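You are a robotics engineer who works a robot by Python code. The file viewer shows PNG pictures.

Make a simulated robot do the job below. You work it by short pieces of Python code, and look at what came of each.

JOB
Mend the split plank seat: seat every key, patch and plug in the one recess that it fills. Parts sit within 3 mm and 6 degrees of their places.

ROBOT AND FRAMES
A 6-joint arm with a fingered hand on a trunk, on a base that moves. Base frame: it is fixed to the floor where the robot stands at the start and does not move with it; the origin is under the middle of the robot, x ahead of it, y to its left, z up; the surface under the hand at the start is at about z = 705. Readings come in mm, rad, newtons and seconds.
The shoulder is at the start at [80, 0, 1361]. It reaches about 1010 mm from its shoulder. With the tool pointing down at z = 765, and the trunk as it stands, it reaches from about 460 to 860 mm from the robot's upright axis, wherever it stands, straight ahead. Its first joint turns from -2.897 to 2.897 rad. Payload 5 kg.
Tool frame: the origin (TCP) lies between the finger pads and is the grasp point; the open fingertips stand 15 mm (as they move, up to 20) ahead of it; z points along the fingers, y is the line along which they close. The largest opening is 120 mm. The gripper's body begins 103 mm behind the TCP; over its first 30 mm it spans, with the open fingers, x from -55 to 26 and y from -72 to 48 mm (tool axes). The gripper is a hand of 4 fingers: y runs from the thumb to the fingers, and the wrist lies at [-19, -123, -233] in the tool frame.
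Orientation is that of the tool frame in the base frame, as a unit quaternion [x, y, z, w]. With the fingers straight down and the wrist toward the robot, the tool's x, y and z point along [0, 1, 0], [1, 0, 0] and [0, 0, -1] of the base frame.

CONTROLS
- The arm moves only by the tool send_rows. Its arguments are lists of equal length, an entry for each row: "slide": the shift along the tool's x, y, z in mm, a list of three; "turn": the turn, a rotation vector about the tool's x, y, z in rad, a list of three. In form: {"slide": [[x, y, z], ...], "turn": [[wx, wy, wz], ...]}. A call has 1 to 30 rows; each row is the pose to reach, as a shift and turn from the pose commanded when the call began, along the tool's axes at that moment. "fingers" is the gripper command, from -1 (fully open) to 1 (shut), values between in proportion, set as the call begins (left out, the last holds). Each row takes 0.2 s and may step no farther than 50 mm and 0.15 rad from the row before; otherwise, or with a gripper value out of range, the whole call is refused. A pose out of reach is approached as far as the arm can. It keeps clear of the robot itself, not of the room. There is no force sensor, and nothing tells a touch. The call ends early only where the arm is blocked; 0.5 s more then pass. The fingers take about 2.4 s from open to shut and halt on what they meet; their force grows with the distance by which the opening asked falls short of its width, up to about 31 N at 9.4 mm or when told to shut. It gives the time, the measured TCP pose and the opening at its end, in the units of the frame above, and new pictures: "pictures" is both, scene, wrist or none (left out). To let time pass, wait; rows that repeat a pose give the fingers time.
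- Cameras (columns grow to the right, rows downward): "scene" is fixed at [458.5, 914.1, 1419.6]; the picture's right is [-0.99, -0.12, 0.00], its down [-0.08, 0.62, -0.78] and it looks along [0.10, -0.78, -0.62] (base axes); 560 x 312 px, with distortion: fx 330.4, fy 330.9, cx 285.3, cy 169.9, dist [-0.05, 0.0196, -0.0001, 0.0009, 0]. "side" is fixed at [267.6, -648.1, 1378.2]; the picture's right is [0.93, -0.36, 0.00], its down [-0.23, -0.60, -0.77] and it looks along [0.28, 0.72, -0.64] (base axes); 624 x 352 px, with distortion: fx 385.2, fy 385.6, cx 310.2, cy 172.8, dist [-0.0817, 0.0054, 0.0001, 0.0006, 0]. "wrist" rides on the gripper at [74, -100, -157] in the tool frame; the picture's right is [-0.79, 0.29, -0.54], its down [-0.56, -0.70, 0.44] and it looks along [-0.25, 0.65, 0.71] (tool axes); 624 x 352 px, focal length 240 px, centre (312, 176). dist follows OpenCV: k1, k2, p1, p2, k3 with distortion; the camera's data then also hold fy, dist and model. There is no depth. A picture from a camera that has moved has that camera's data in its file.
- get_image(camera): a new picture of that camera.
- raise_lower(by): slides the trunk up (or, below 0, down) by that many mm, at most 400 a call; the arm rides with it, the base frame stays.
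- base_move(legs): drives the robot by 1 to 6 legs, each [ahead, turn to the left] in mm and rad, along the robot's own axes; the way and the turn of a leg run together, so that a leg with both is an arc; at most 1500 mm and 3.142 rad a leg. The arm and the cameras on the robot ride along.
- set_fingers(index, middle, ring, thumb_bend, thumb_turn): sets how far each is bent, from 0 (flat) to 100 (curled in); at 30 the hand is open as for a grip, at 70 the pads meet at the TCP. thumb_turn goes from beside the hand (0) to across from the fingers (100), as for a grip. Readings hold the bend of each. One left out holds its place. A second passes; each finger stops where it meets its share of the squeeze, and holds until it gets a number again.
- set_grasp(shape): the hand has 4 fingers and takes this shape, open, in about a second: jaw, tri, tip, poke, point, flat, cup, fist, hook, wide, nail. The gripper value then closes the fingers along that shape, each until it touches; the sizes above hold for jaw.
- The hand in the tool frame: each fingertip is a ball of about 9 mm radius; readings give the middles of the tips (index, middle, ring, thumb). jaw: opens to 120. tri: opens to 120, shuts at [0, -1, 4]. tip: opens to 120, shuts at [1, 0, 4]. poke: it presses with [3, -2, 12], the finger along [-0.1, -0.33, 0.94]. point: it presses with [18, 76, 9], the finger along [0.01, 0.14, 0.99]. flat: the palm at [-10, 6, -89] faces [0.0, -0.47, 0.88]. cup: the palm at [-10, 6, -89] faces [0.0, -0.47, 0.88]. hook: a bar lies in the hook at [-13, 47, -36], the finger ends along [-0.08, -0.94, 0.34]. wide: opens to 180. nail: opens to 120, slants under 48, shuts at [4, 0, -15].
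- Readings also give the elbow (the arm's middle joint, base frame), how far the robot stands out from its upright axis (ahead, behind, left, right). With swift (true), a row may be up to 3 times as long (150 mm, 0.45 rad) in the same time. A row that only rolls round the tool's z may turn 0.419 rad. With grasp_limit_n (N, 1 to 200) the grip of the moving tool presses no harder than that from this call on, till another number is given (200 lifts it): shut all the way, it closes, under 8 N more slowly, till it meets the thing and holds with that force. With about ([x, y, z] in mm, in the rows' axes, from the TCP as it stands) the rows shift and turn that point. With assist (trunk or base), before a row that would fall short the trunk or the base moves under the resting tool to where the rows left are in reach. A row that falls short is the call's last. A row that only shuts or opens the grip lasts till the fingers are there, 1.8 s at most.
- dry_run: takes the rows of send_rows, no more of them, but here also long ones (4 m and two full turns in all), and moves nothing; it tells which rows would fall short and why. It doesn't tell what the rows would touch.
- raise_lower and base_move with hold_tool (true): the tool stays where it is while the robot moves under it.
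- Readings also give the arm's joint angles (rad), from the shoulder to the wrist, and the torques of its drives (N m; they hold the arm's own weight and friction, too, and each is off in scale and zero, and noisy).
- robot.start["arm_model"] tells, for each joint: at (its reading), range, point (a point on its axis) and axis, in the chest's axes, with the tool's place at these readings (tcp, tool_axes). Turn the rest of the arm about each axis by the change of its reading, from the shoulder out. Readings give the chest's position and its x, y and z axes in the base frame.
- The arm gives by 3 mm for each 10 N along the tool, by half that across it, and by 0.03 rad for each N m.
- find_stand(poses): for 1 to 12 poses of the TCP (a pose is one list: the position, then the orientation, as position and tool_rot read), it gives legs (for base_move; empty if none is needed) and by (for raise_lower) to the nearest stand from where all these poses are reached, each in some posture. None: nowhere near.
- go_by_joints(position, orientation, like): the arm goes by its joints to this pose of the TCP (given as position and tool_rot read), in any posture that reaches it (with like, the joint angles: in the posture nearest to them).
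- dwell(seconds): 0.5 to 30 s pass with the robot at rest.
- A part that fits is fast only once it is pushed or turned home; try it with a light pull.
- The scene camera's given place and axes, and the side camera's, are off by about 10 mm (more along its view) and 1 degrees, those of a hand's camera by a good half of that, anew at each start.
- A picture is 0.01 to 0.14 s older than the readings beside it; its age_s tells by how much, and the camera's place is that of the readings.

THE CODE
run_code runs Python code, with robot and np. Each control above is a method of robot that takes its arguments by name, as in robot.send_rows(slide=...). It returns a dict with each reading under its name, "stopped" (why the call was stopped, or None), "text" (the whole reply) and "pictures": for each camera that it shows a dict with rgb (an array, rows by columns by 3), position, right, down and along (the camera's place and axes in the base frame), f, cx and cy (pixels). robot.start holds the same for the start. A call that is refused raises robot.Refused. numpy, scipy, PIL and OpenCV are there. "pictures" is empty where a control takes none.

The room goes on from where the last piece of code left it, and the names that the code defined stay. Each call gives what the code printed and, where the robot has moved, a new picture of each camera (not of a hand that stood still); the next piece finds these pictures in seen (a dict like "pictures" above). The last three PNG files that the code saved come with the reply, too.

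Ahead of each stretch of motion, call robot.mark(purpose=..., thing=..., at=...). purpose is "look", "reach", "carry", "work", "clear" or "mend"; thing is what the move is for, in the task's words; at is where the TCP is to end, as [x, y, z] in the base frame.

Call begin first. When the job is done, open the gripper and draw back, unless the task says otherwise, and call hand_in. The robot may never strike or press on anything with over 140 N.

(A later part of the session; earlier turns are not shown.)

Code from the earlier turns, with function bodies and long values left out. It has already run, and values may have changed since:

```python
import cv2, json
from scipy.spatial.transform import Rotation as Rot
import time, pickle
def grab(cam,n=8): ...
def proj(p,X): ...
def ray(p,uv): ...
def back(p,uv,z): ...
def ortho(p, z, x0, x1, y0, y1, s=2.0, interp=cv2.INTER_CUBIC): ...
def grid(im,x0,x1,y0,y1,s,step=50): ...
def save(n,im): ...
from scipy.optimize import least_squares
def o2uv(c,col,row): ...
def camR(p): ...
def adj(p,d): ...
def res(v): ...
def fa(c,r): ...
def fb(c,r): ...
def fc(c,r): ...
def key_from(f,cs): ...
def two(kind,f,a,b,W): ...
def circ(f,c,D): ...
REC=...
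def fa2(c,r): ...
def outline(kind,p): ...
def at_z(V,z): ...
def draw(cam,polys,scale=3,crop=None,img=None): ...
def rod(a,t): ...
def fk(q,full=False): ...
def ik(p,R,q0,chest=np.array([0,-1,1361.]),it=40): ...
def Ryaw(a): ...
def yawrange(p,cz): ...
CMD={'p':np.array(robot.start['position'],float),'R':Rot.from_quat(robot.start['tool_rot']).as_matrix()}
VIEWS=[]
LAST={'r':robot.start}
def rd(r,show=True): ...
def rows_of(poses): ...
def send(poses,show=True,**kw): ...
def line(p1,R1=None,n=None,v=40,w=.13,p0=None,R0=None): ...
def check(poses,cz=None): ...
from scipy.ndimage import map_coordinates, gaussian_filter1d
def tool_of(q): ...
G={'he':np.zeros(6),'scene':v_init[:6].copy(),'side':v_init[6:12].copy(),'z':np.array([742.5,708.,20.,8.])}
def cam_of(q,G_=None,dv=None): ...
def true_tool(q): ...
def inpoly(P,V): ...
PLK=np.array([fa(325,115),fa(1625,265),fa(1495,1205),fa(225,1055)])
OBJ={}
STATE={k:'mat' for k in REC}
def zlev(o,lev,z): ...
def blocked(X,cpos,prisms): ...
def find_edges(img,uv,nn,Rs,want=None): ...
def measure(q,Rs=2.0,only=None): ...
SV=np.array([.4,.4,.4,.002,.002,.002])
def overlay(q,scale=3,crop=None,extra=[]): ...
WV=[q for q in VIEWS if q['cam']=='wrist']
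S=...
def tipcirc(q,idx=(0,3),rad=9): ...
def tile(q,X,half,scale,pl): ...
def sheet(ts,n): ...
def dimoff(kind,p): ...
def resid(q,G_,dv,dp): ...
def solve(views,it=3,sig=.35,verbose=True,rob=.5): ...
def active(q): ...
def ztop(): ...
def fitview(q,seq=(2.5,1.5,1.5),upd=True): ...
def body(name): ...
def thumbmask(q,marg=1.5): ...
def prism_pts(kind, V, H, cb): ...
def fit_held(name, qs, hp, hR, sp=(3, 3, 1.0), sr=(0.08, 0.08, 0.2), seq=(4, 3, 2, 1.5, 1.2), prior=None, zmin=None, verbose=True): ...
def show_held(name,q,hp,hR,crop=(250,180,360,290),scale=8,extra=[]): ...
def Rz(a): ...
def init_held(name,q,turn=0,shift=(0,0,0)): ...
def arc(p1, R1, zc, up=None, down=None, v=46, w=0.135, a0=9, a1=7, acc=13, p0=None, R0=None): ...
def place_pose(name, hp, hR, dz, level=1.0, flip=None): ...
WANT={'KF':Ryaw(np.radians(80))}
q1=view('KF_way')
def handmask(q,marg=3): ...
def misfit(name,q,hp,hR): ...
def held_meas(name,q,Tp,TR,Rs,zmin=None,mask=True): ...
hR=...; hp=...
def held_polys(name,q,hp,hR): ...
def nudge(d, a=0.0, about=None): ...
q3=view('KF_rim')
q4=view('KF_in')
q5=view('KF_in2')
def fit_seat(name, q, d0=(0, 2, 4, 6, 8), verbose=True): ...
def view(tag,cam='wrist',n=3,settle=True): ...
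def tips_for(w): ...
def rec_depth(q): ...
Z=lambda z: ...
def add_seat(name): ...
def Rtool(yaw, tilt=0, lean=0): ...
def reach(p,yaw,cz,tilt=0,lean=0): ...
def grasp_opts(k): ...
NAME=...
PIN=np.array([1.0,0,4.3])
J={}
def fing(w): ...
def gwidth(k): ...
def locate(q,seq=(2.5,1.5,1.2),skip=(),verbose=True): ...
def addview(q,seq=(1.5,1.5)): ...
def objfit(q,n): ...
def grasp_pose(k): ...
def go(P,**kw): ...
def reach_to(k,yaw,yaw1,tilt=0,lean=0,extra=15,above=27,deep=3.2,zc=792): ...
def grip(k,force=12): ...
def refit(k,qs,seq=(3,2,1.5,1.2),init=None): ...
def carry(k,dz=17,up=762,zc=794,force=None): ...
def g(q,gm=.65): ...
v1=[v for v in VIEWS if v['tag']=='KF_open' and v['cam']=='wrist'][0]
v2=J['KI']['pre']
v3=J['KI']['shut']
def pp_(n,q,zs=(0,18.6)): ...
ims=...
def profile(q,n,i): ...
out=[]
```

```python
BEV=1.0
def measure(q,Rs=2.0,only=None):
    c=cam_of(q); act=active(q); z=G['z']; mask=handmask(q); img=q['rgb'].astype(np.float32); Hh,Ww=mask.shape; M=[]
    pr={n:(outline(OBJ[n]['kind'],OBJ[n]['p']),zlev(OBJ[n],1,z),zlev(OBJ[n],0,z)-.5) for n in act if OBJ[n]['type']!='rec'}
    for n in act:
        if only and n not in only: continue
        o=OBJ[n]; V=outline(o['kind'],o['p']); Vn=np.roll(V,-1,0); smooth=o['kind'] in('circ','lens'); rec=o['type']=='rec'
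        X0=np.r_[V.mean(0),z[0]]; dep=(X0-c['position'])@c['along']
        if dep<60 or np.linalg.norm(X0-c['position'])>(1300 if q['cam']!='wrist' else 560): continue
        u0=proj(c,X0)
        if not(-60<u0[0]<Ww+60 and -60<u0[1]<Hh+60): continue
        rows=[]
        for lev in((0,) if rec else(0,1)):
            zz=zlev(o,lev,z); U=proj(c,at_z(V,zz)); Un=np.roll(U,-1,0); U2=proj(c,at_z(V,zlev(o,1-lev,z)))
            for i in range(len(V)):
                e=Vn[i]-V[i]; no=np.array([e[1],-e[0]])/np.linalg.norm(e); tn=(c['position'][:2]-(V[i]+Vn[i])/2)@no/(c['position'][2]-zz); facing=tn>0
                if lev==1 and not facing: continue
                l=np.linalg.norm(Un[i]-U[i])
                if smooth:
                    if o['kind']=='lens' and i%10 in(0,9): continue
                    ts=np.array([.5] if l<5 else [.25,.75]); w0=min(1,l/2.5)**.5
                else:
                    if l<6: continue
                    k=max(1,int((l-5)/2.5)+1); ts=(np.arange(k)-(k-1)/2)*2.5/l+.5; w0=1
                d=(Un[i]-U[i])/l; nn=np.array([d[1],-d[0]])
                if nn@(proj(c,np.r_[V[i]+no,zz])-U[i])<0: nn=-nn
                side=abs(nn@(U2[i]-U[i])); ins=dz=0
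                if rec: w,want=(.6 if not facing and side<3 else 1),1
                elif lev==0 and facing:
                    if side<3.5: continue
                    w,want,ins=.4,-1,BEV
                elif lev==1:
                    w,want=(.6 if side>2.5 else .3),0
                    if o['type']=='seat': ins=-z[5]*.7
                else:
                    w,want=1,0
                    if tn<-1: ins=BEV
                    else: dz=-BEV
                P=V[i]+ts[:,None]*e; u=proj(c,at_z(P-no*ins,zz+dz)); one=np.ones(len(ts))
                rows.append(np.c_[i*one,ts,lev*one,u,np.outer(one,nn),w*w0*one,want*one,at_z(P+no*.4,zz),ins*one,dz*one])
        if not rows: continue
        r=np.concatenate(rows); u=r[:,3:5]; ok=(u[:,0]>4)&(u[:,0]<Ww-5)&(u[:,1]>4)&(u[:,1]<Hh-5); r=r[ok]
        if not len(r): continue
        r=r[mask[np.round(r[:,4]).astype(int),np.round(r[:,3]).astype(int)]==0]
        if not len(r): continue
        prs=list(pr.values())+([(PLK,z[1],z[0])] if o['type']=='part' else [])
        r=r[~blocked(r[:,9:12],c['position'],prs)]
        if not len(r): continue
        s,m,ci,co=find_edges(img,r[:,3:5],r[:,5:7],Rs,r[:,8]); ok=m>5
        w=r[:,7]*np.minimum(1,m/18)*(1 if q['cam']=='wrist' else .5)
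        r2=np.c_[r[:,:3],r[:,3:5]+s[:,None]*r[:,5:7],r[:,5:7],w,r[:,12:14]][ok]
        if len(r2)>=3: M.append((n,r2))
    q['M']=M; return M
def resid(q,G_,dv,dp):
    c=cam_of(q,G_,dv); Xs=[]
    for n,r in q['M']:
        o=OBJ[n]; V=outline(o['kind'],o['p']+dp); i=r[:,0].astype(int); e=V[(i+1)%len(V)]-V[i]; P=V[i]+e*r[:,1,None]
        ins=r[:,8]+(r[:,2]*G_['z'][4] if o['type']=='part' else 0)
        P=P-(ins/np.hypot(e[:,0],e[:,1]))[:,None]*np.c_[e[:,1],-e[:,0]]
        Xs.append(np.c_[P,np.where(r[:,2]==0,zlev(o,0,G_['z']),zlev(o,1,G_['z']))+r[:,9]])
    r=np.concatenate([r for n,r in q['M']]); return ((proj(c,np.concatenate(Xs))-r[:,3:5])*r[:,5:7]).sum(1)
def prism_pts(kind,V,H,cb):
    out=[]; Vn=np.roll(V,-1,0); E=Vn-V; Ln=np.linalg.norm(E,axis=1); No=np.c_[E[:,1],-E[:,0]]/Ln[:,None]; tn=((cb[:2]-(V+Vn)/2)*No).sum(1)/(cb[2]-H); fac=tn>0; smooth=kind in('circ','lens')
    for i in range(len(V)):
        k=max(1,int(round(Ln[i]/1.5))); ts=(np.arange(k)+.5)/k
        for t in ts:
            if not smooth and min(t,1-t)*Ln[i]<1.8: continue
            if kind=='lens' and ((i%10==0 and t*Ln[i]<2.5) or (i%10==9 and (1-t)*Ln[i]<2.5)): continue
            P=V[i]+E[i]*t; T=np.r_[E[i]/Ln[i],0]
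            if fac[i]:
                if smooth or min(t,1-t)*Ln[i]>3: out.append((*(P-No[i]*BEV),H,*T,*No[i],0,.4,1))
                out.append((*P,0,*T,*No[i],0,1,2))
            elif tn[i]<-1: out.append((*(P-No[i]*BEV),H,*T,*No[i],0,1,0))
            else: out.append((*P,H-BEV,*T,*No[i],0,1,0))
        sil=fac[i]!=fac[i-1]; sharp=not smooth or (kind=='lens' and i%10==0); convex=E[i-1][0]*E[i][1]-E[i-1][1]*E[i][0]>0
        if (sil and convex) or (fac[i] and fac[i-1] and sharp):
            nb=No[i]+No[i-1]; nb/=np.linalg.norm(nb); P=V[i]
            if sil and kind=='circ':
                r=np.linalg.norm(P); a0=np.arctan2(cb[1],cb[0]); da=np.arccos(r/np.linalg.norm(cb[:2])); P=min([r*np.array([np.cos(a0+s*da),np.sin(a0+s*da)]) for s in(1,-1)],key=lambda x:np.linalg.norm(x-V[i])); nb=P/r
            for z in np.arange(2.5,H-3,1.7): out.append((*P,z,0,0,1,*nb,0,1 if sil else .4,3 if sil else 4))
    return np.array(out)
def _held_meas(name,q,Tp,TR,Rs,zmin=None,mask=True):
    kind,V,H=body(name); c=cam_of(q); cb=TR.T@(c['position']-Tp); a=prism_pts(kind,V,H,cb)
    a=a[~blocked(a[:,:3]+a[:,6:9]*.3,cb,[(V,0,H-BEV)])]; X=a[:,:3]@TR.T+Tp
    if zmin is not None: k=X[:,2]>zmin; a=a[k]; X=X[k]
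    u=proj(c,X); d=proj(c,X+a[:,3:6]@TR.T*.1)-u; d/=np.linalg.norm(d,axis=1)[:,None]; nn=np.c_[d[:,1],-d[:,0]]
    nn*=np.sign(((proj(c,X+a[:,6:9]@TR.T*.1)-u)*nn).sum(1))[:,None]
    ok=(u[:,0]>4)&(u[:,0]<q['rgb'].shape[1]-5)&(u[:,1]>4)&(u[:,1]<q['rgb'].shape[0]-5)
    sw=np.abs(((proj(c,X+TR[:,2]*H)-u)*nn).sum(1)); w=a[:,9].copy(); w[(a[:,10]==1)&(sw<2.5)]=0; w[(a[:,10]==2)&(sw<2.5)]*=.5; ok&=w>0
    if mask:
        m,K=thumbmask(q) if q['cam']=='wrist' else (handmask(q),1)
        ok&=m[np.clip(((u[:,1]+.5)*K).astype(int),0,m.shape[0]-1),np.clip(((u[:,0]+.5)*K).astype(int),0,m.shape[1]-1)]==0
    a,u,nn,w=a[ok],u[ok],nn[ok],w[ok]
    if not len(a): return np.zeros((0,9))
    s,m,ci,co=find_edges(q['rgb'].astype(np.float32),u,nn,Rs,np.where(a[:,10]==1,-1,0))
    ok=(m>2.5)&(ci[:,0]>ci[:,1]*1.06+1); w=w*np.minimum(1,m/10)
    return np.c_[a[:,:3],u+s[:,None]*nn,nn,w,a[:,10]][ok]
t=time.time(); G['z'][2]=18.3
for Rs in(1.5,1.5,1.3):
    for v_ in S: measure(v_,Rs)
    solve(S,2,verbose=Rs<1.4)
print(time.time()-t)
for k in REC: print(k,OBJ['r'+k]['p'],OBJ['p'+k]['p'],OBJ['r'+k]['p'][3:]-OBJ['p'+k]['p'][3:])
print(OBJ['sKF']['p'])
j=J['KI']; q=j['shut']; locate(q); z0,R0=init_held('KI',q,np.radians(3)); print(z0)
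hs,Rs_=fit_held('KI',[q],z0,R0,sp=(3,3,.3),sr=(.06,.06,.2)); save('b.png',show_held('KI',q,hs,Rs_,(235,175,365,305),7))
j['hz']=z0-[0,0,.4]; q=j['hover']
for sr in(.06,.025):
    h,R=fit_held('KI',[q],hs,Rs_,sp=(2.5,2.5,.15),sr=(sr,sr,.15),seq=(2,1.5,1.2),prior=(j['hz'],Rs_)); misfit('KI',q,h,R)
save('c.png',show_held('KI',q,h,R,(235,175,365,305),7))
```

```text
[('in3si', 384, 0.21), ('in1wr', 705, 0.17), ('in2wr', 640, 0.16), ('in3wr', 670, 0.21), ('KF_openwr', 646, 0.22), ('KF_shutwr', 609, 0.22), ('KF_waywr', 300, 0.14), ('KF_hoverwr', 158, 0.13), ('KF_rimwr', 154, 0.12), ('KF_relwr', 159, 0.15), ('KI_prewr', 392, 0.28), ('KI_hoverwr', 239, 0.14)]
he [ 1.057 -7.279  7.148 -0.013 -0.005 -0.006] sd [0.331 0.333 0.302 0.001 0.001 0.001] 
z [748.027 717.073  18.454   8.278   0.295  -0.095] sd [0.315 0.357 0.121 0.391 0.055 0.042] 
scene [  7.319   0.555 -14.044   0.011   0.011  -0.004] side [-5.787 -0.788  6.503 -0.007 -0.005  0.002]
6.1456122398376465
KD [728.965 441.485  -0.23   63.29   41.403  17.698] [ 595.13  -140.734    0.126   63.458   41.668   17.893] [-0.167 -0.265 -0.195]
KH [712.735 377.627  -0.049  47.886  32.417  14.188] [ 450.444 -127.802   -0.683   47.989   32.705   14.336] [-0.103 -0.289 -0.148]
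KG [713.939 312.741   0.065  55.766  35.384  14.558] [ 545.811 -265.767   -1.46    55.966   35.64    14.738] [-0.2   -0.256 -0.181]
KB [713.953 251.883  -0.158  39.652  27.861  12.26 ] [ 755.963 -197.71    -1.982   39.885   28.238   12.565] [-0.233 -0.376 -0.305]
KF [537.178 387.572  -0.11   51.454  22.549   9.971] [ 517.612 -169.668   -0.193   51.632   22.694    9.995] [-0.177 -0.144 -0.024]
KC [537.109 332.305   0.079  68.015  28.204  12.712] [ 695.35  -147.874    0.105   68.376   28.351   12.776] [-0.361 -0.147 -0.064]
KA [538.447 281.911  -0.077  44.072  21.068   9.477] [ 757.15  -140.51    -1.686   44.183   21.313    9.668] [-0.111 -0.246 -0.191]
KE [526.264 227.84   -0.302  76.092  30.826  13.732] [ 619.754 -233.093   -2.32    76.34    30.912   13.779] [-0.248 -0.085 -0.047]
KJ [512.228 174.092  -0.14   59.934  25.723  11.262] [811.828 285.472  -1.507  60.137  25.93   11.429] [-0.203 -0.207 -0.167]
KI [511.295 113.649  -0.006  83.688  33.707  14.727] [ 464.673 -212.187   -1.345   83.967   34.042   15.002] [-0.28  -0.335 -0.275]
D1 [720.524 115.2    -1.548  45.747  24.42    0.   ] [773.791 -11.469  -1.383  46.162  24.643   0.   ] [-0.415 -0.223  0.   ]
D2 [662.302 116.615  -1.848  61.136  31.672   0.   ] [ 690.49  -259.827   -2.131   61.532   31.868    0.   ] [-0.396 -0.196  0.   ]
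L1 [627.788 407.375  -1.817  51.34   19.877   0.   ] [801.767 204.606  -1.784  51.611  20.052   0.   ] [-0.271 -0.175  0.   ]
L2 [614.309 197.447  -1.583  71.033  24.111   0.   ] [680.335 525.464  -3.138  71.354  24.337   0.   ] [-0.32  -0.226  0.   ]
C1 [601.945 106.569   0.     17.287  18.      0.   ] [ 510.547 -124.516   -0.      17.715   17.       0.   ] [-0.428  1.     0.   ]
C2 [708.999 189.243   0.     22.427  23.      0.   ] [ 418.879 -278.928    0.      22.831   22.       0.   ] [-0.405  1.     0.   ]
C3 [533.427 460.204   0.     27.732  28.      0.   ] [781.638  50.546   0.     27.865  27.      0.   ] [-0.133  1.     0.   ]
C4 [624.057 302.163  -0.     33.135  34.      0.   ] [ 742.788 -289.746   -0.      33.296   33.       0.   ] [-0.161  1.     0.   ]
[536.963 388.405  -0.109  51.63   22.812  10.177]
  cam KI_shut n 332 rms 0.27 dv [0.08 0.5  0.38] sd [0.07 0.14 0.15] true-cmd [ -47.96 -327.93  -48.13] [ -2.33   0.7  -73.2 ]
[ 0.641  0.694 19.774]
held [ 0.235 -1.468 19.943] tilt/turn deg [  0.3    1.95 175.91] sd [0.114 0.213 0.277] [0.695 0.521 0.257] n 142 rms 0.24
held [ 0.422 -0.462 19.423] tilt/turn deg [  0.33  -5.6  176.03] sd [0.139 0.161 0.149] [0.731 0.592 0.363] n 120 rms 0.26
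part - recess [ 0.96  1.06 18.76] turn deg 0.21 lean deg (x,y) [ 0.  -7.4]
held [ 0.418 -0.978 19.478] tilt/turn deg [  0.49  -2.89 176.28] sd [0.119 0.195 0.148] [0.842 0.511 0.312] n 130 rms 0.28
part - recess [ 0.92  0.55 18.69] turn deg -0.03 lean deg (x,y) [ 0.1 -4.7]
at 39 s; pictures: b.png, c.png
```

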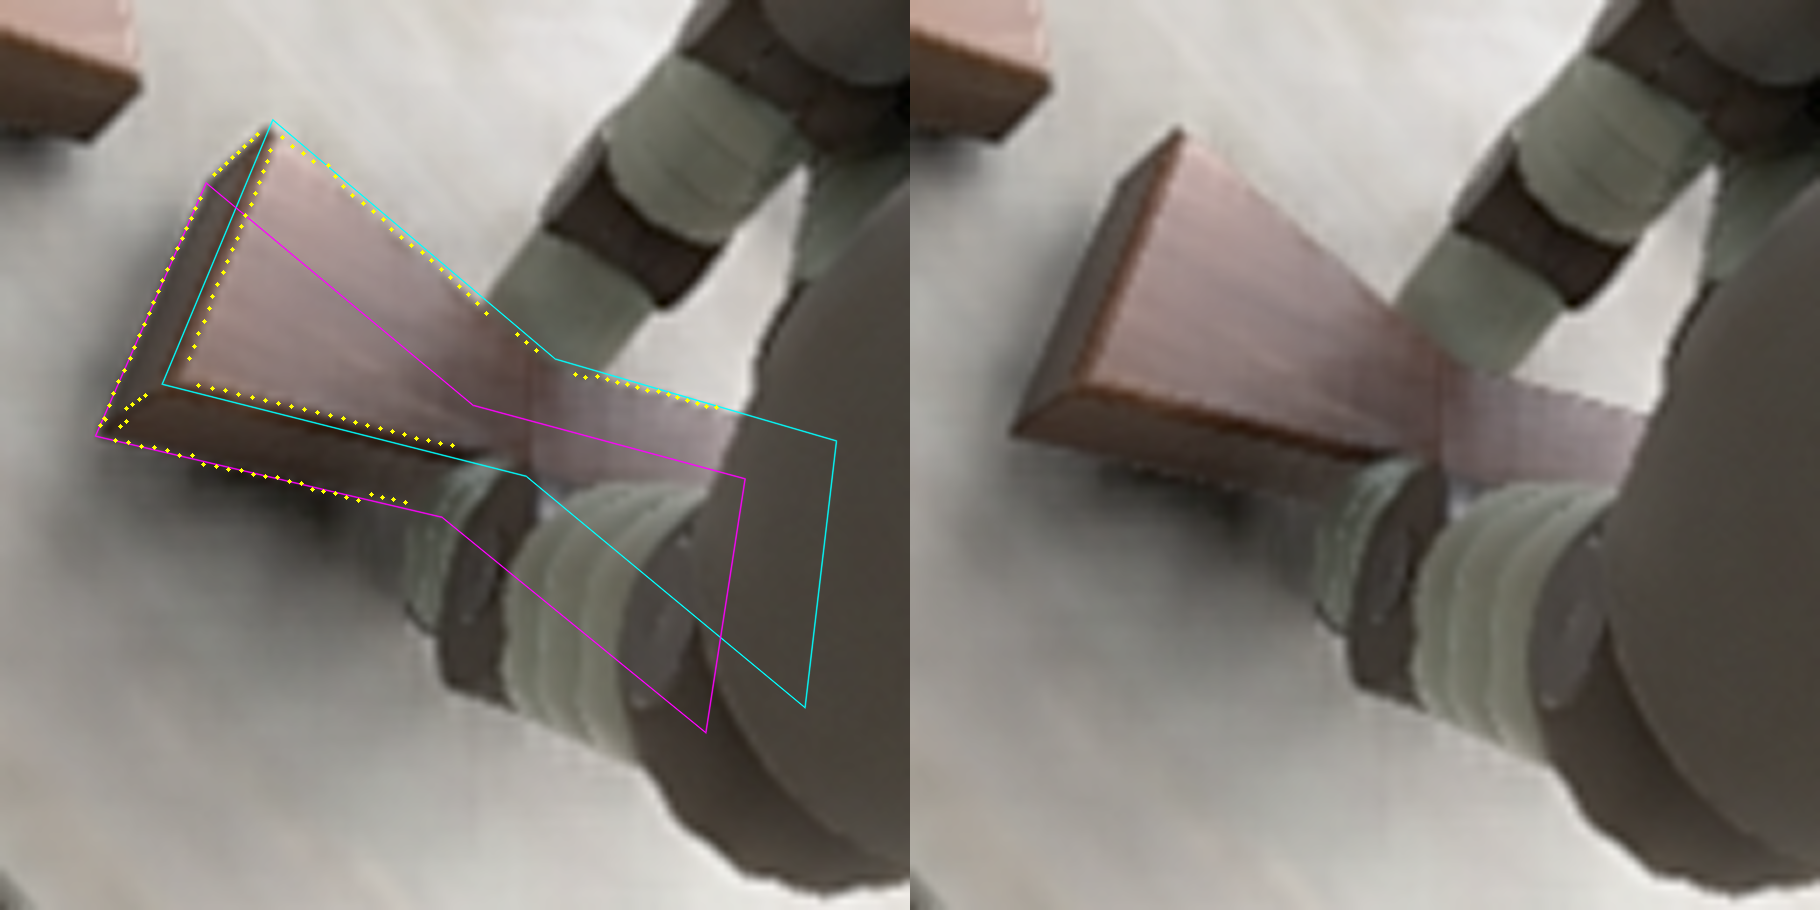

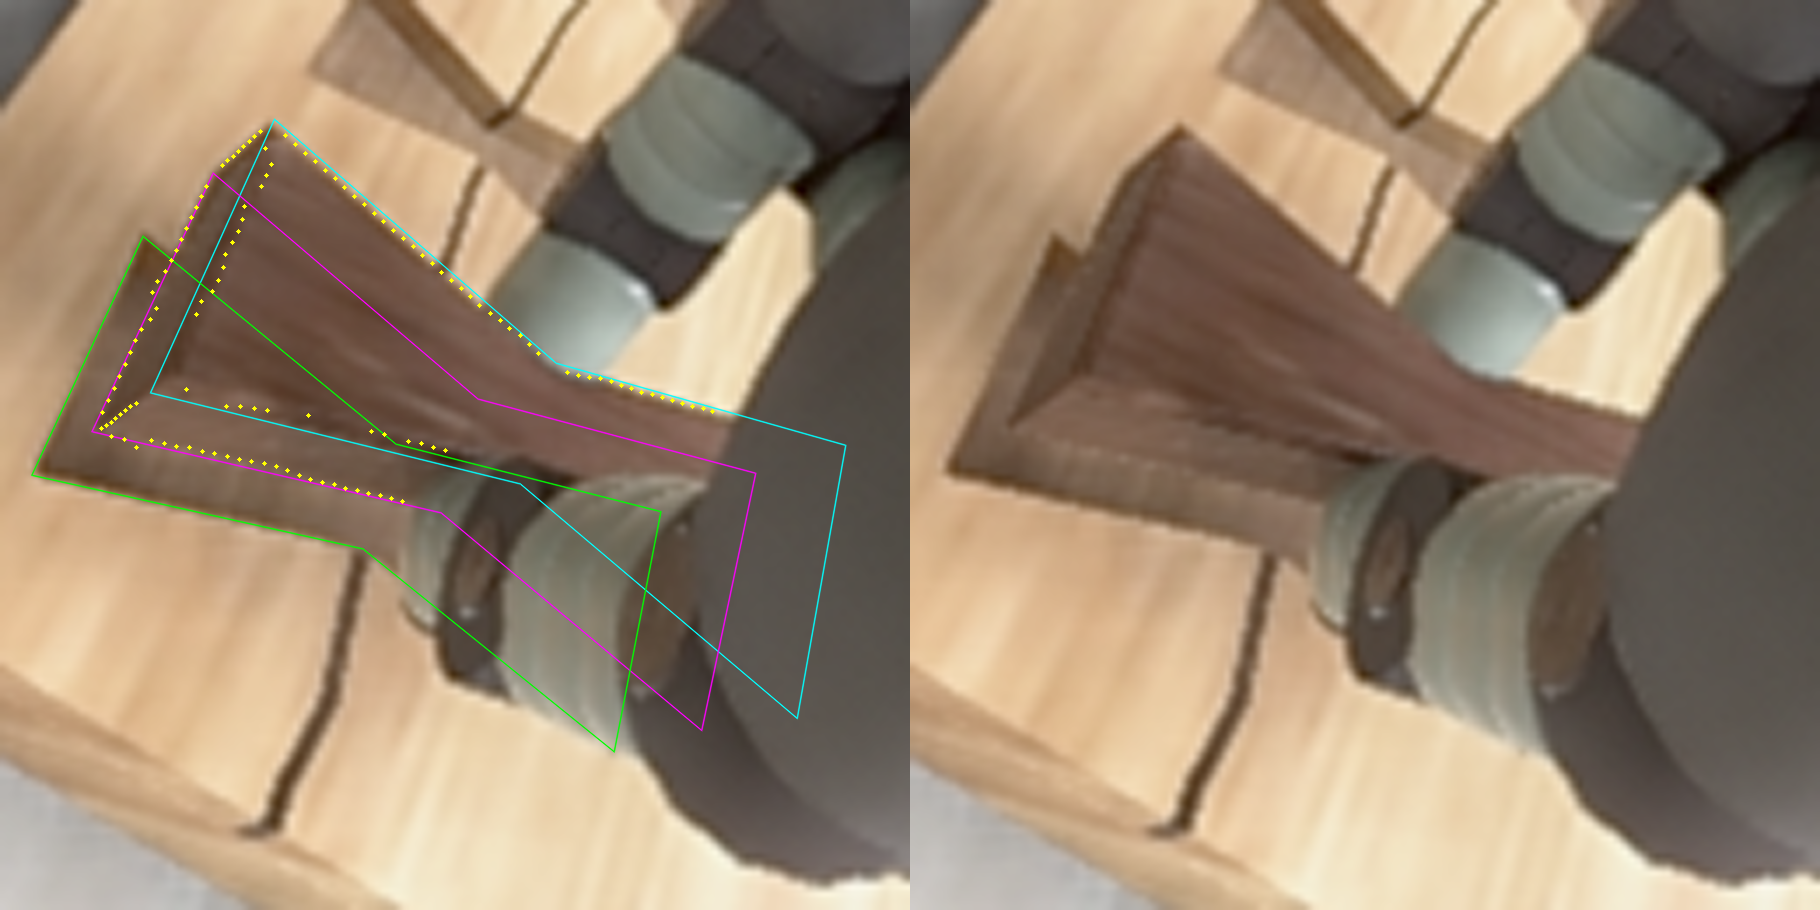

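```python
GAM=[1.0]
def find_edges(img,uv,nn,Rs,want=None):
    s=np.arange(-Rs-2.5,Rs+2.51,.25); tt=np.stack([-nn[:,1],nn[:,0]],1)
    P=uv[:,None,None,:]+s[None,:,None,None]*nn[:,None,None,:]+np.array([-1,0,1.])[None,None,:,None]*tt[:,None,None,:]
    mx,my=P[...,0].reshape(len(uv),-1).astype(np.float32),P[...,1].reshape(len(uv),-1).astype(np.float32)
    raw=cv2.remap(img,mx,my,cv2.INTER_CUBIC,borderMode=cv2.BORDER_REPLICATE).reshape(len(uv),len(s),3,3); prof=raw.mean(2)
    g=gaussian_filter1d(prof,1.6,axis=1,order=1)*4; mag=np.linalg.norm(g,axis=2)/1.732
    if want is not None: mag=np.where((g.sum(2)*want[:,None]>=0),mag,0)
    sc=mag*np.exp(-.5*(s/(Rs*.8))**2); sc[:,np.abs(s)>Rs+.25]=0
    pk=np.zeros_like(mag,bool); pk[:,1:-1]=(mag[:,1:-1]>=mag[:,:-2])&(mag[:,1:-1]>mag[:,2:])
    sc=np.where(pk,sc,0); i=np.clip(sc.argmax(1),6,len(s)-7); a=np.arange(len(uv)); m1=np.where(sc[a,i]>0,mag[a,i],0)
    # place of the half-way level in light, between the two sides
    lin=(np.clip(prof,0,300)/128)**GAM[0]; lo,hi=lin[a,i-6],lin[a,i+6]; dv=g[a,i]; idx=i[:,None]+np.arange(-6,7)
    y=(lin[a[:,None],idx]*dv[:,None,:]).sum(2); d=np.clip(np.diff(y,axis=1),0,None); d=np.clip(d-.3*d.max(1,keepdims=True),0,None)+1e-9
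    off=(d*(np.arange(12)-5.5)).sum(1)/d.sum(1)*.25
    return s[i]+off,m1,prof[a,np.clip(i-7,0,len(s)-1)],prof[a,np.clip(i+7,0,len(s)-1)]
def stats():
    E={}
    for q in S:
        if q['cam']!='wrist': continue
        e=resid(q,G,q['dv'],np.zeros(6)); i=0
        for n,r in q['M']:
            ee=e[i:i+len(r)]; i+=len(r)
            if n[0]=='r': E.setdefault('rec',[]).extend(ee)
            else:
                cl=np.where(r[:,2]==1,'bot',np.where((r[:,8]>0)&(r[:,7]<.41),'crease','sil'))
                for c_ in('bot','crease','sil'): E.setdefault(c_,[]).extend(ee[cl==c_])
    return {k:(round(float(np.median(v)),2),round(float(np.mean(np.minimum(np.abs(v),.8))),3)) for k,v in E.items()}
for gm in(1,1.6,2.2,3):
    for BEV in(.5,1.0):
        GAM[0]=gm
        for _ in range(2):
            for v_ in S: measure(v_,1.4)
            solve(S,1,verbose=False)
        print(gm,BEV,G['z'],stats())
```

```text
1 0.5 [748.151 716.796  18.478   8.376   0.111   0.108] {'rec': (0.05, 0.142), 'bot': (-0.02, 0.16), 'crease': (0.07, 0.324), 'sil': (-0.0, 0.216)}
1 1.0 [748.044 717.065  18.452   8.262   0.268  -0.075] {'rec': (0.05, 0.141), 'bot': (-0.01, 0.161), 'crease': (-0.15, 0.351), 'sil': (-0.01, 0.211)}
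1.6 0.5 [748.122 716.583  18.726   8.352   0.044   0.294] {'rec': (0.04, 0.114), 'bot': (-0.03, 0.154), 'crease': (0.16, 0.36), 'sil': (-0.01, 0.215)}
1.6 1.0 [748.038 716.836  18.737   8.26    0.178   0.128] {'rec': (0.04, 0.113), 'bot': (-0.02, 0.148), 'crease': (-0.06, 0.348), 'sil': (-0.01, 0.208)}
2.2 0.5 [748.085 716.432  18.906   8.291  -0.036   0.441] {'rec': (0.02, 0.097), 'bot': (-0.03, 0.158), 'crease': (0.25, 0.412), 'sil': (-0.01, 0.218)}
2.2 1.0 [747.99  716.693  18.935   8.225   0.08    0.292] {'rec': (0.02, 0.096), 'bot': (-0.02, 0.144), 'crease': (0.01, 0.367), 'sil': (-0.02, 0.209)}
3 0.5 [748.014 716.296  19.062   8.204  -0.12    0.588] {'rec': (0.01, 0.087), 'bot': (-0.02, 0.168), 'crease': (0.33, 0.459), 'sil': (-0.01, 0.221)}
3 1.0 [747.928 716.536  19.124   8.176  -0.008   0.452] {'rec': (0.01, 0.086), 'bot': (-0.03, 0.15), 'crease': (0.09, 0.391), 'sil': (-0.02, 0.21)}
at 39 s; pictures: none, as the robot has not moved
```

```python
GAM[0]=2.6; BEV=1.0
for _ in range(2):
    for v_ in S: measure(v_,1.4)
    solve(S,1,verbose=False)
print(G['z'],G['he'])
import inspect
CREASE=[-1]
def _held_meas(name,q,Tp,TR,Rs,zmin=None,mask=True):
    kind,V,H=body(name); c=cam_of(q); cb=TR.T@(c['position']-Tp); a=prism_pts(kind,V,H,cb)
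    a=a[~blocked(a[:,:3]+a[:,6:9]*.3,cb,[(V,0,H-BEV)])]; X=a[:,:3]@TR.T+Tp
    if zmin is not None: k=X[:,2]>zmin; a=a[k]; X=X[k]
    u=proj(c,X); d=proj(c,X+a[:,3:6]@TR.T*.1)-u; d/=np.linalg.norm(d,axis=1)[:,None]; nn=np.c_[d[:,1],-d[:,0]]
    nn*=np.sign(((proj(c,X+a[:,6:9]@TR.T*.1)-u)*nn).sum(1))[:,None]
    ok=(u[:,0]>4)&(u[:,0]<q['rgb'].shape[1]-5)&(u[:,1]>4)&(u[:,1]<q['rgb'].shape[0]-5)
    sw=np.abs(((proj(c,X+TR[:,2]*H)-u)*nn).sum(1)); w=a[:,9].copy(); w[(a[:,10]==1)&(sw<2.5)]=0; w[(a[:,10]==2)&(sw<2.5)]*=.5; ok&=w>0
    if mask:
        m,K=thumbmask(q) if q['cam']=='wrist' else (handmask(q),1)
        ok&=m[np.clip(((u[:,1]+.5)*K).astype(int),0,m.shape[0]-1),np.clip(((u[:,0]+.5)*K).astype(int),0,m.shape[1]-1)]==0
    a,u,nn,w=a[ok],u[ok],nn[ok],w[ok]
    if not len(a): return np.zeros((0,9))
    s,m,ci,co=find_edges(q['rgb'].astype(np.float32),u,nn,Rs,np.where(a[:,10]==1,-1,0))
    cr=(a[:,10]==1)|(a[:,10]==4); ok=(m>np.where(cr,4.5,2.5))&(ci[:,0]>ci[:,1]*1.06+1); w=w*np.minimum(1,m/np.where(cr,14,8))
    return np.c_[a[:,:3],u+s[:,None]*nn,nn,w,a[:,10]][ok]
j=J['KI']; q=j['shut']; locate(q); z0,R0=init_held('KI',q,np.radians(3)); print(z0)
hs,Rs_=fit_held('KI',[q],z0,R0,sp=(3,3,.3),sr=(.06,.06,.2))
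j['hz']=z0-[0,0,.4]; q=j['hover']
for sr in(.06,.02):
    h,R=fit_held('KI',[q],hs,Rs_,sp=(2.5,2.5,.15),sr=(sr,sr,.15),seq=(2,1.5,1.2),prior=(j['hz'],Rs_)); misfit('KI',q,h,R)
    if sr>.05: save('c.png',show_held('KI',q,h,R,(235,175,365,305),7))
print('KF check'); 
for v_ in(q1,): h_,R_k=fit_held('KF',[v_],hp,hR,sp=(2,2,.15),sr=(.06,.06,.1),seq=(1.5,1.2,1.2),prior=(np.array([.8,0,19.6]),hR))
for v_ in(q3,q4,q5): locate(v_,verbose=False); misfit('KF',v_,h_,R_k)
```

```text
[747.961 716.602  19.043   8.198   0.05    0.367] [ 0.83  -7.087  6.859 -0.013 -0.004 -0.006]
  cam KI_shut n 330 rms 0.29 dv [-0.1   0.52  0.2 ] sd [0.06 0.16 0.16] true-cmd [ -47.9  -328.1   -47.94] [ -2.3    0.67 -73.23]
[ 0.518  0.62  20.432]
held [ 0.269 -1.642 20.539] tilt/turn deg [  0.24   2.1  175.72] sd [0.12  0.201 0.274] [0.677 0.564 0.277] n 142 rms 0.25
held [ 0.483 -0.801 20.077] tilt/turn deg [ -0.11  -3.8  175.82] sd [0.13  0.165 0.148] [0.737 0.577 0.353] n 137 rms 0.29
part - recess [ 0.68  1.01 18.01] turn deg 0.59 lean deg (x,y) [ 0.6 -5.6]
held [ 0.415 -1.244 20.145] tilt/turn deg [  0.75  -1.3  176.57] sd [0.117 0.16  0.147] [0.678 0.57  0.368] n 133 rms 0.31
part - recess [ 0.72  0.56 17.93] turn deg -0.18 lean deg (x,y) [-0.1 -3.1]
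KF check
held [ 0.627 -0.371 19.598] tilt/turn deg [ -0.55   1.23 175.63] sd [0.165 0.169 0.149] [0.801 0.767 0.465] n 91 rms 0.14
part - recess [-0.2  -0.19  0.84] turn deg 1.24 lean deg (x,y) [ 1.5 -1.9]
part - recess [ 0.05  0.85 -1.48] turn deg 1.73 lean deg (x,y) [ 1.5 -1.9]
part - recess [ 0.12  0.96 -2.6 ] turn deg 1.74 lean deg (x,y) [ 1.6 -1.9]
at 39 s; pictures: c.png
```

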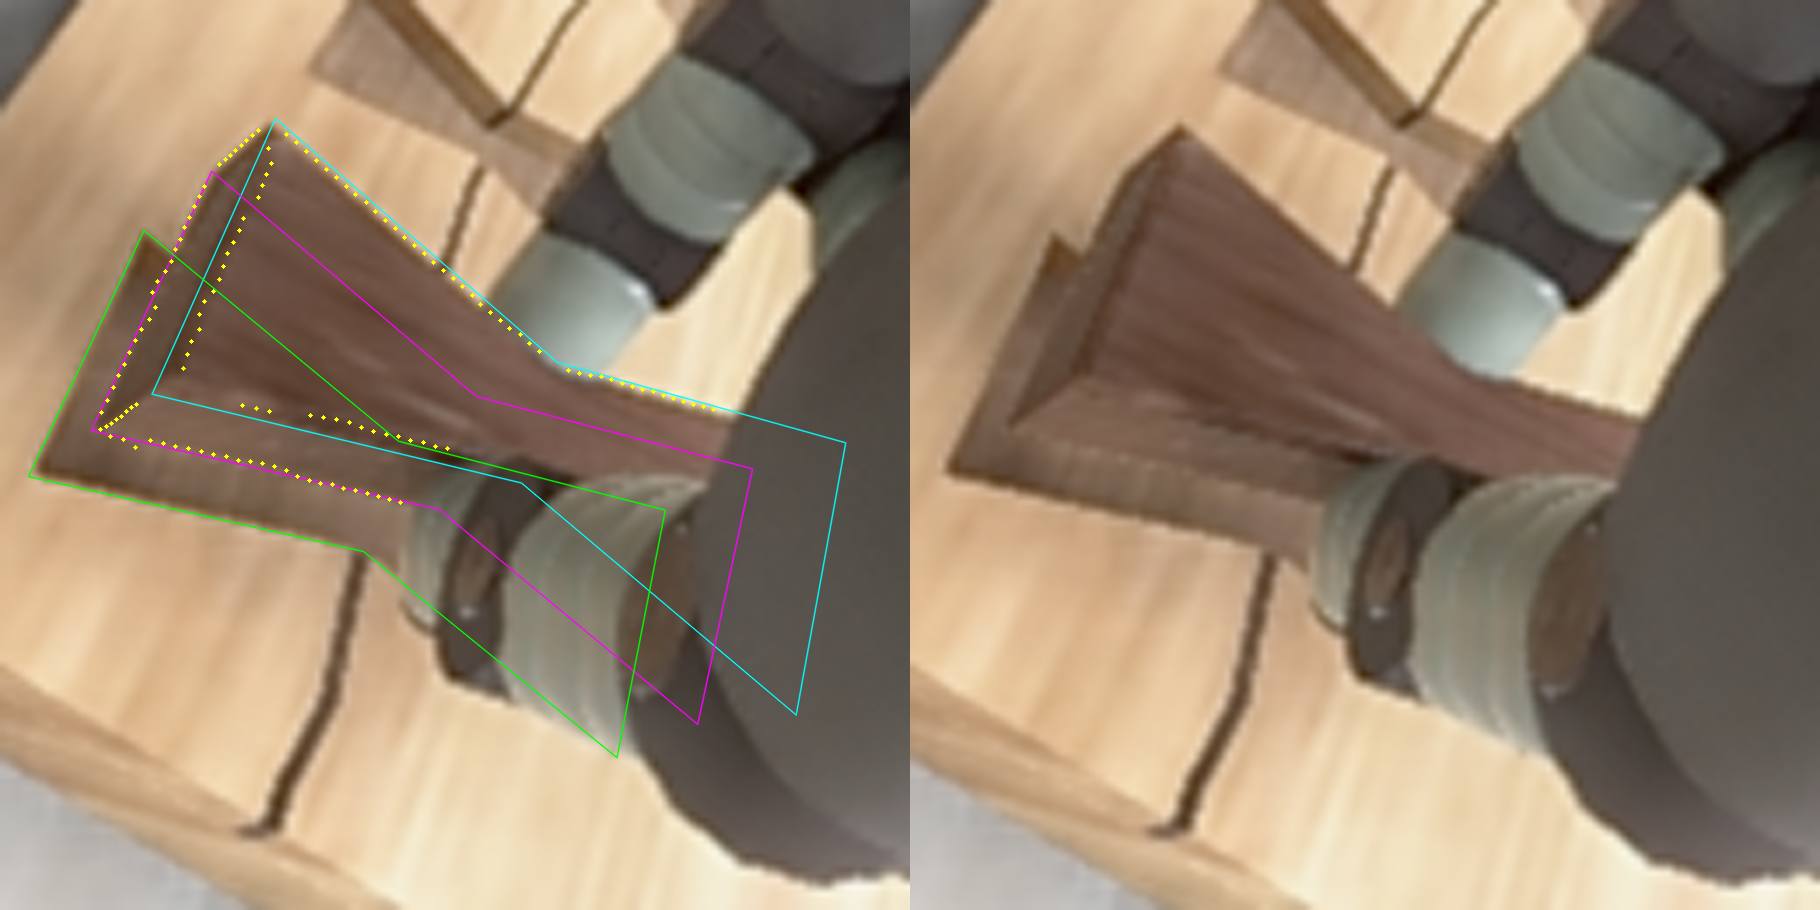

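```python
def refit(k,qs,seq=(3,2,1.5,1.2),init=None,sr=.022):
    j=J[k]; kind=OBJ['p'+k]['kind']; hp,hR=(j['hp'],j['hR']) if init is None else init
    return fit_held(k,qs,hp,hR,sp=(2.5,2.5,.15),sr=(sr,sr*1.6,.15 if kind!='circ' else .001),seq=seq,prior=(j['hz'],j.get('Rpri',hR)))
j['hp'],j['hR']=h,R; j['hover']['held']=('KI',h,R); j['last']=j['hover']
def look(k,tag):
    j=J[k]; q=view(k+'_'+tag); q['held']=(k,j['hp'],j['hR']); q['toponly']=True; locate(q); j['last']=q
    d,a=misfit(k,q,j['hp'],j['hR']); print('  slip px',slip(k,j['hover'],q),'torque',LAST['r']['joint torques'][1],LAST['r']['joint torques'][3]); return d,a
def slip(k,qa,qb):
    # shift of the far top edges of the part between two pictures
    j=J[k]; out=[]
    Ms=[]
    for q in(qa,qb):
        p,R=true_tool(q); M=_held_meas(k,q,p+R@j['hp'],R@j['hR'],2.5); M=M[(M[:,8]==0)|((M[:,8]==3)&(M[:,2]>8))]
        e=((proj(cam_of(q),(M[:,:3]@j['hR'].T+j['hp'])@R.T+p)-M[:,3:5])*M[:,5:7]).sum(1); x=(M[:,:3]@j['hR'].T)[:,0]; Ms.append((M,e,x))
    for f in(lambda M,x:(M[:,8]==0)&(x>8),lambda M,x:(M[:,8]==0)&(x<=8),lambda M,x:M[:,8]==3):
        v=[np.median(e[f(M,x)]) if f(M,x).sum()>1 else np.nan for M,e,x in Ms]; out.append(round(float(v[0]-v[1]),2))
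    return out
def to_rim(k,dz=1.6,level=.7):
    j=J[k]; p,R=true_tool(j['last']); pp,Rp=place_pose(k,j['hp'],j['hR'],dz,level)
    Rc=Rp@R.T@CMD['R']; pc=CMD['p']+pp-p; h=CMD['p'][2]-pc[2]
    go([(pc+[0,0,h*.55],Rc),(pc+[0,0,h*.18],Rc),(pc,Rc)]); d,a=look(k,'rim'); j['last']['HM']=[]
    save('c.png',show_held(k,j['last'],j['hp'],j['hR'],(235,175,365,305),7)); return d,a
def insert(k,depth=3.4,bias=(0,0)):
    j=J[k]; d,a=misfit(k,j['last'],j['hp'],j['hR']); a=0 if OBJ['p'+k]['kind']=='circ' else a
    p,R=nudge([bias[0]-d[0],bias[1]-d[1],0],-a); z=lambda s:(p+[0,0,s-d[2]],R); j['z0']=d[2]
    go([z(max(d[2]-.6,.6)),z(-1),z(-depth)]); d,a=look(k,'in'); j['last']['HM']=[]
    save('b.png',show_held(k,j['last'],j['hp'],j['hR'],(235,175,365,305),7)); return d,a
to_rim('KI')
```

```text
cam KI_rim n 229 rms 0.08 dv [0.26 0.04 0.52] sd [0.13 0.13 0.17] true-cmd [ 1.21 -0.75  0.07] [ 0.16 -0.19  0.13]
part - recess [ 0.4  -0.1   0.58] turn deg 0.27 lean deg (x,y) [-0.5 -0.8]
  slip px [0.03, 0.03, 0.02] torque 16.29 9.45
at 40 s; pictures: scene, wrist, side, c.png
```

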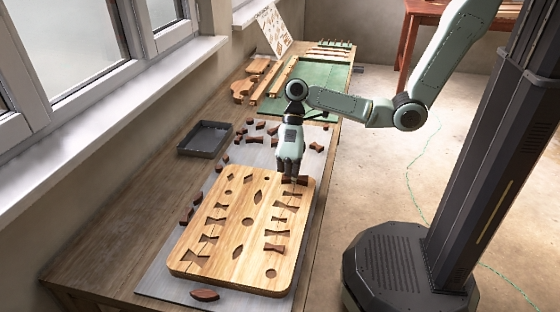

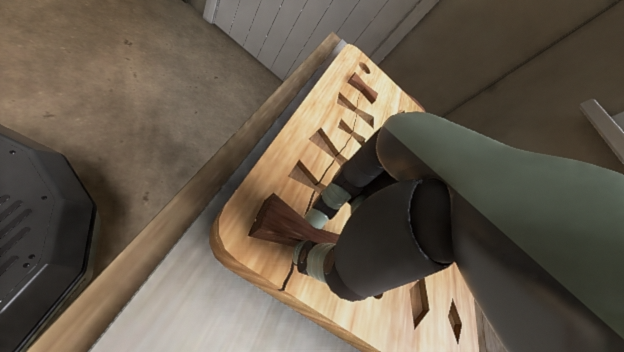

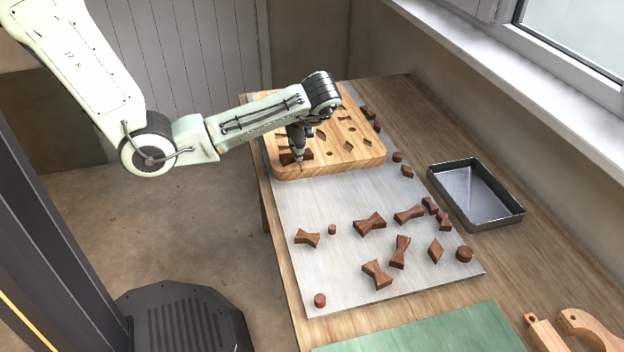

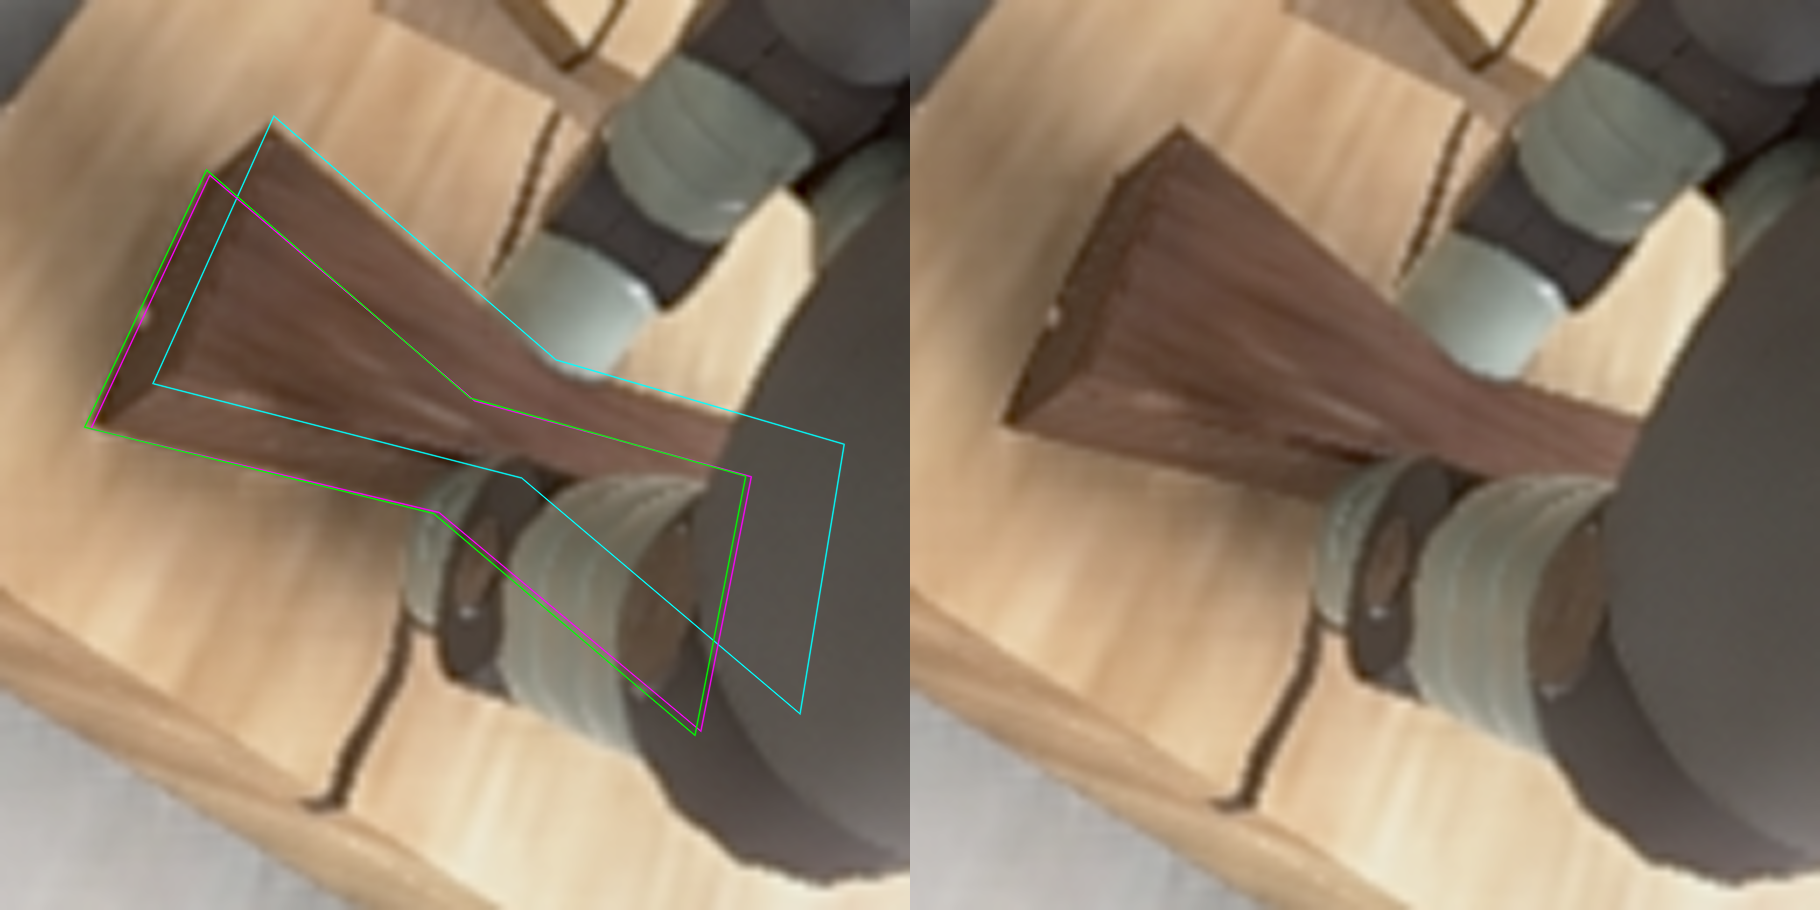

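```python
insert('KI',3.6)
```

```text
part - recess [ 0.4  -0.1   0.58] turn deg 0.27 lean deg (x,y) [-0.5 -0.8]
  cam KI_in n 231 rms 0.09 dv [-0.62 -0.82  0.98] sd [0.13 0.14 0.16] true-cmd [ 1.71 -0.65  0.3 ] [ 0.15 -0.16 -0.09]
part - recess [ 0.47  0.11 -3.37] turn deg -0.23 lean deg (x,y) [-0.4 -0.8]
  slip px [1.16, -0.27, 0.08] torque 15.65 8.14
at 41 s; pictures: scene, wrist, side, b.png
```

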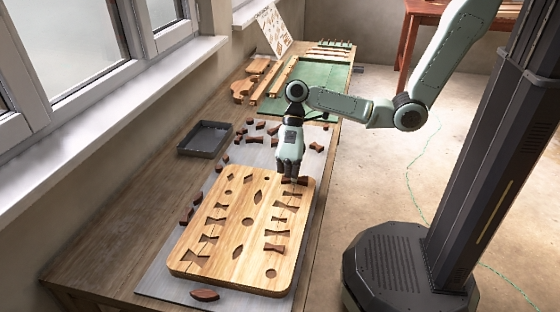

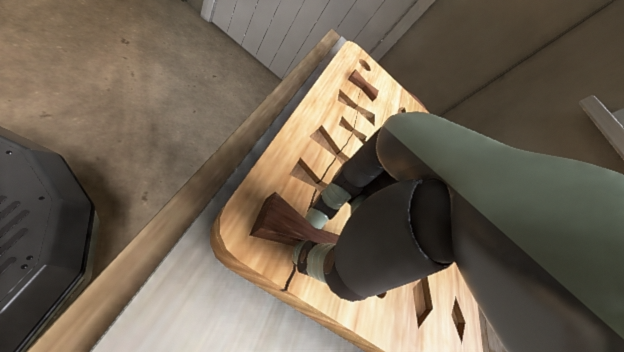

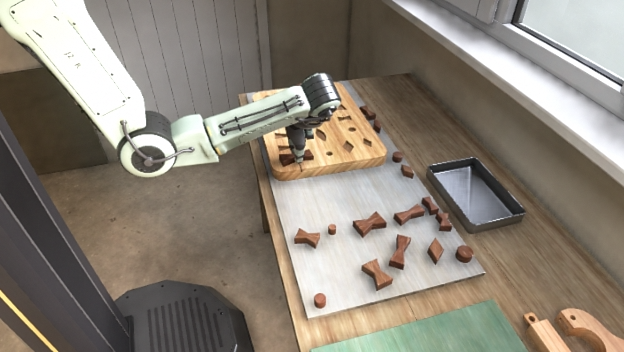

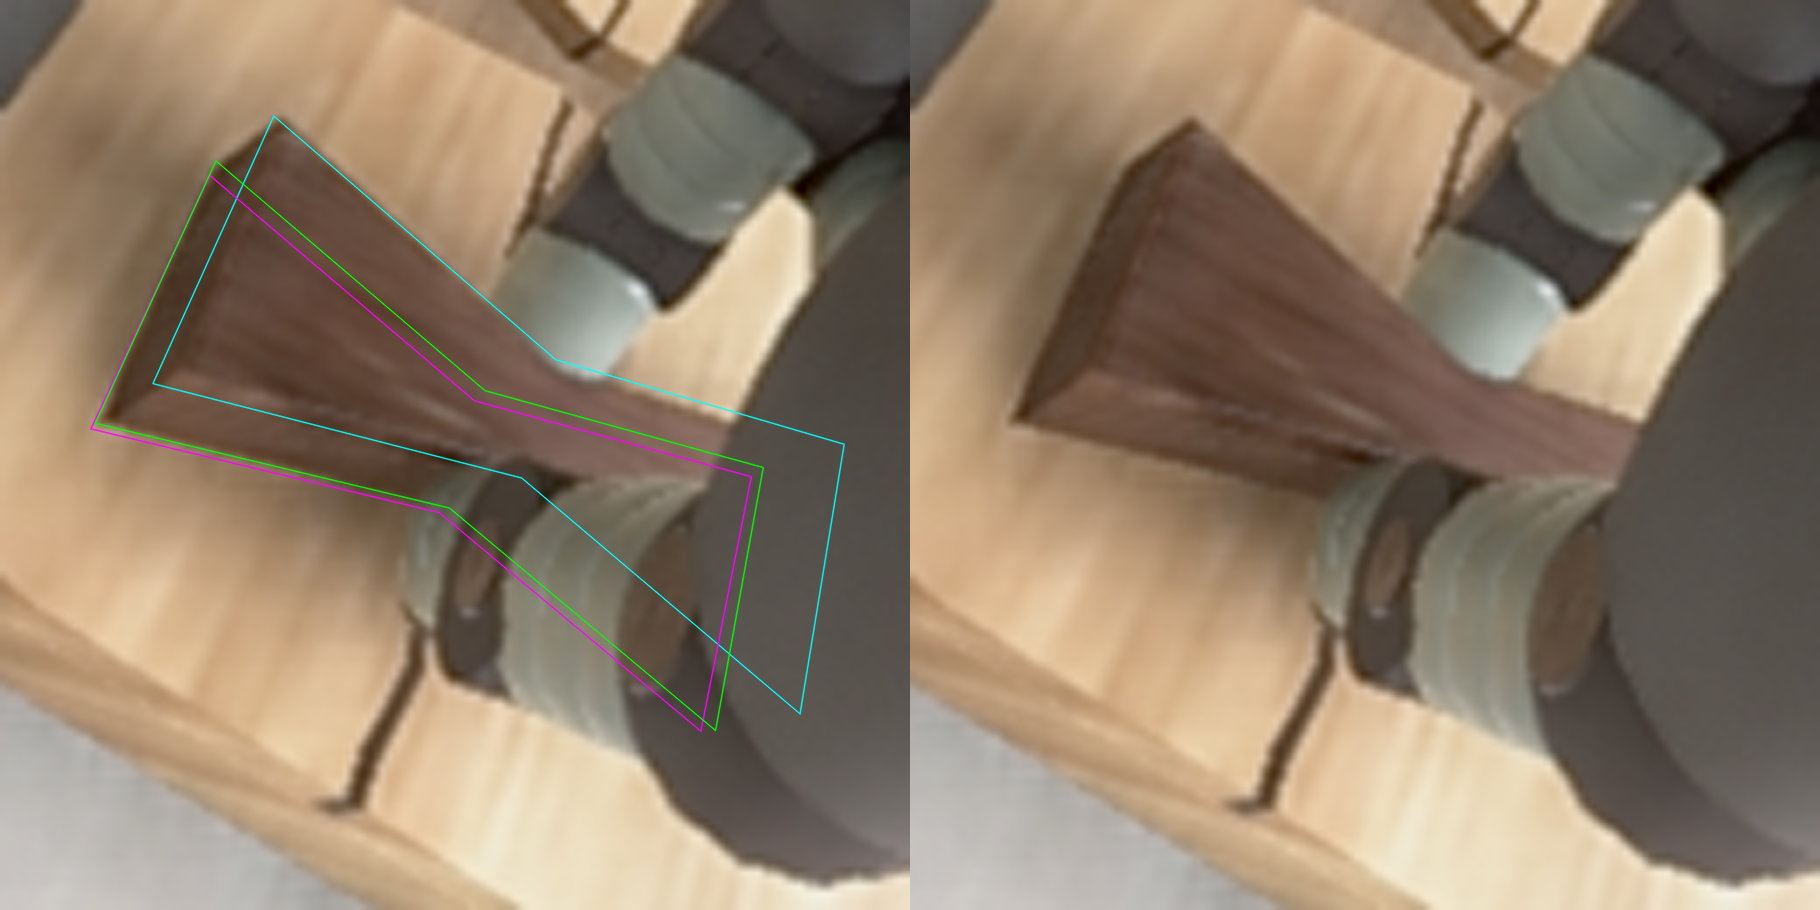

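```python
def pivot_fit(k,q,top=True):
    # pose of the held part after it may have turned about the pinch
    j=J[k]; c0=np.array([1,0,4.]); best=None
    for a in np.radians(np.arange(-12,12.1,1.5)):
        Ry=Rot.from_rotvec([0,a,0]).as_matrix(); h,Rr=c0+Ry@(j['hp']-c0),Ry@j['hR']; p,R=true_tool(q)
        M=_held_meas(k,q,p+R@h,R@Rr,1.5,zmin=G['z'][0]+1.5); e=((proj(cam_of(q),(M[:,:3]@Rr.T+h)@R.T+p)-M[:,3:5])*M[:,5:7]).sum(1)
        sc=(M[:,7]*np.exp(-.5*(e/.5)**2)).sum()
        if best is None or sc>best[0]: best=(sc,a,h,Rr)
    print('  pivot deg',np.degrees(best[1]).round(1)); q['toponly']=False
    h,Rr=fit_held(k,[q],best[2],best[3],sp=(.5,.5,.3),sr=(.02,.02,.03),seq=(1.5,1.2),zmin=G['z'][0]+1.5); misfit(k,q,h,Rr)
    kind,V,H=body(k); ro=OBJ['r'+k]; X=at_z(V,0)@(R@Rr).T+p+R@h; Vr=outline(kind,np.r_[ro['p'][:2],np.arctan2((R@Rr)[1,0],(R@Rr)[0,0]),0,0,0][:3].tolist()+list(ro['p'][3:])) if False else outline(kind,ro['p'])
    if kind in('key','dia'):
        for x in X:
            i=np.linalg.norm(Vr-x[:2],axis=1).argmin(); print('   corner',(x[:2]-ro['p'][:2]).round(1),'minus recess corner',(x[:2]-Vr[i]).round(2),'height',round(x[2]-G['z'][0],1))
    return h,Rr
q=J['KI']['last']; h,R=pivot_fit('KI',q); save('b.png',show_held('KI',q,h,R,(235,175,365,305),7))
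```

```text
pivot deg 3.0
held [ 1.111 -1.193 20.115] tilt/turn deg [ -2.63  -1.29 176.24] sd [0.189 0.249 0.277] [0.859 0.716 0.461] n 89 rms 0.09
part - recess [-0.22  0.21 -3.34] turn deg 0.07 lean deg (x,y) [ 2.9 -1.1]
   corner [ 41.7 -17. ] minus recess corner [-0.47  0.7 ] height -5.8
   corner [41.9 16.9] minus recess corner [-0.49 -0.18] height -5.2
   corner [-0.2  7.7] minus recess corner [-0.22 -0.1 ] height -3.2
   corner [-42.1  17.5] minus recess corner [ 0.04 -0.29] height -0.9
   corner [-42.4 -16.4] minus recess corner [0.06 0.59] height -1.5
   corner [-0.3 -7.2] minus recess corner [-0.21  0.52] height -3.5
at 41 s; pictures: b.png
```

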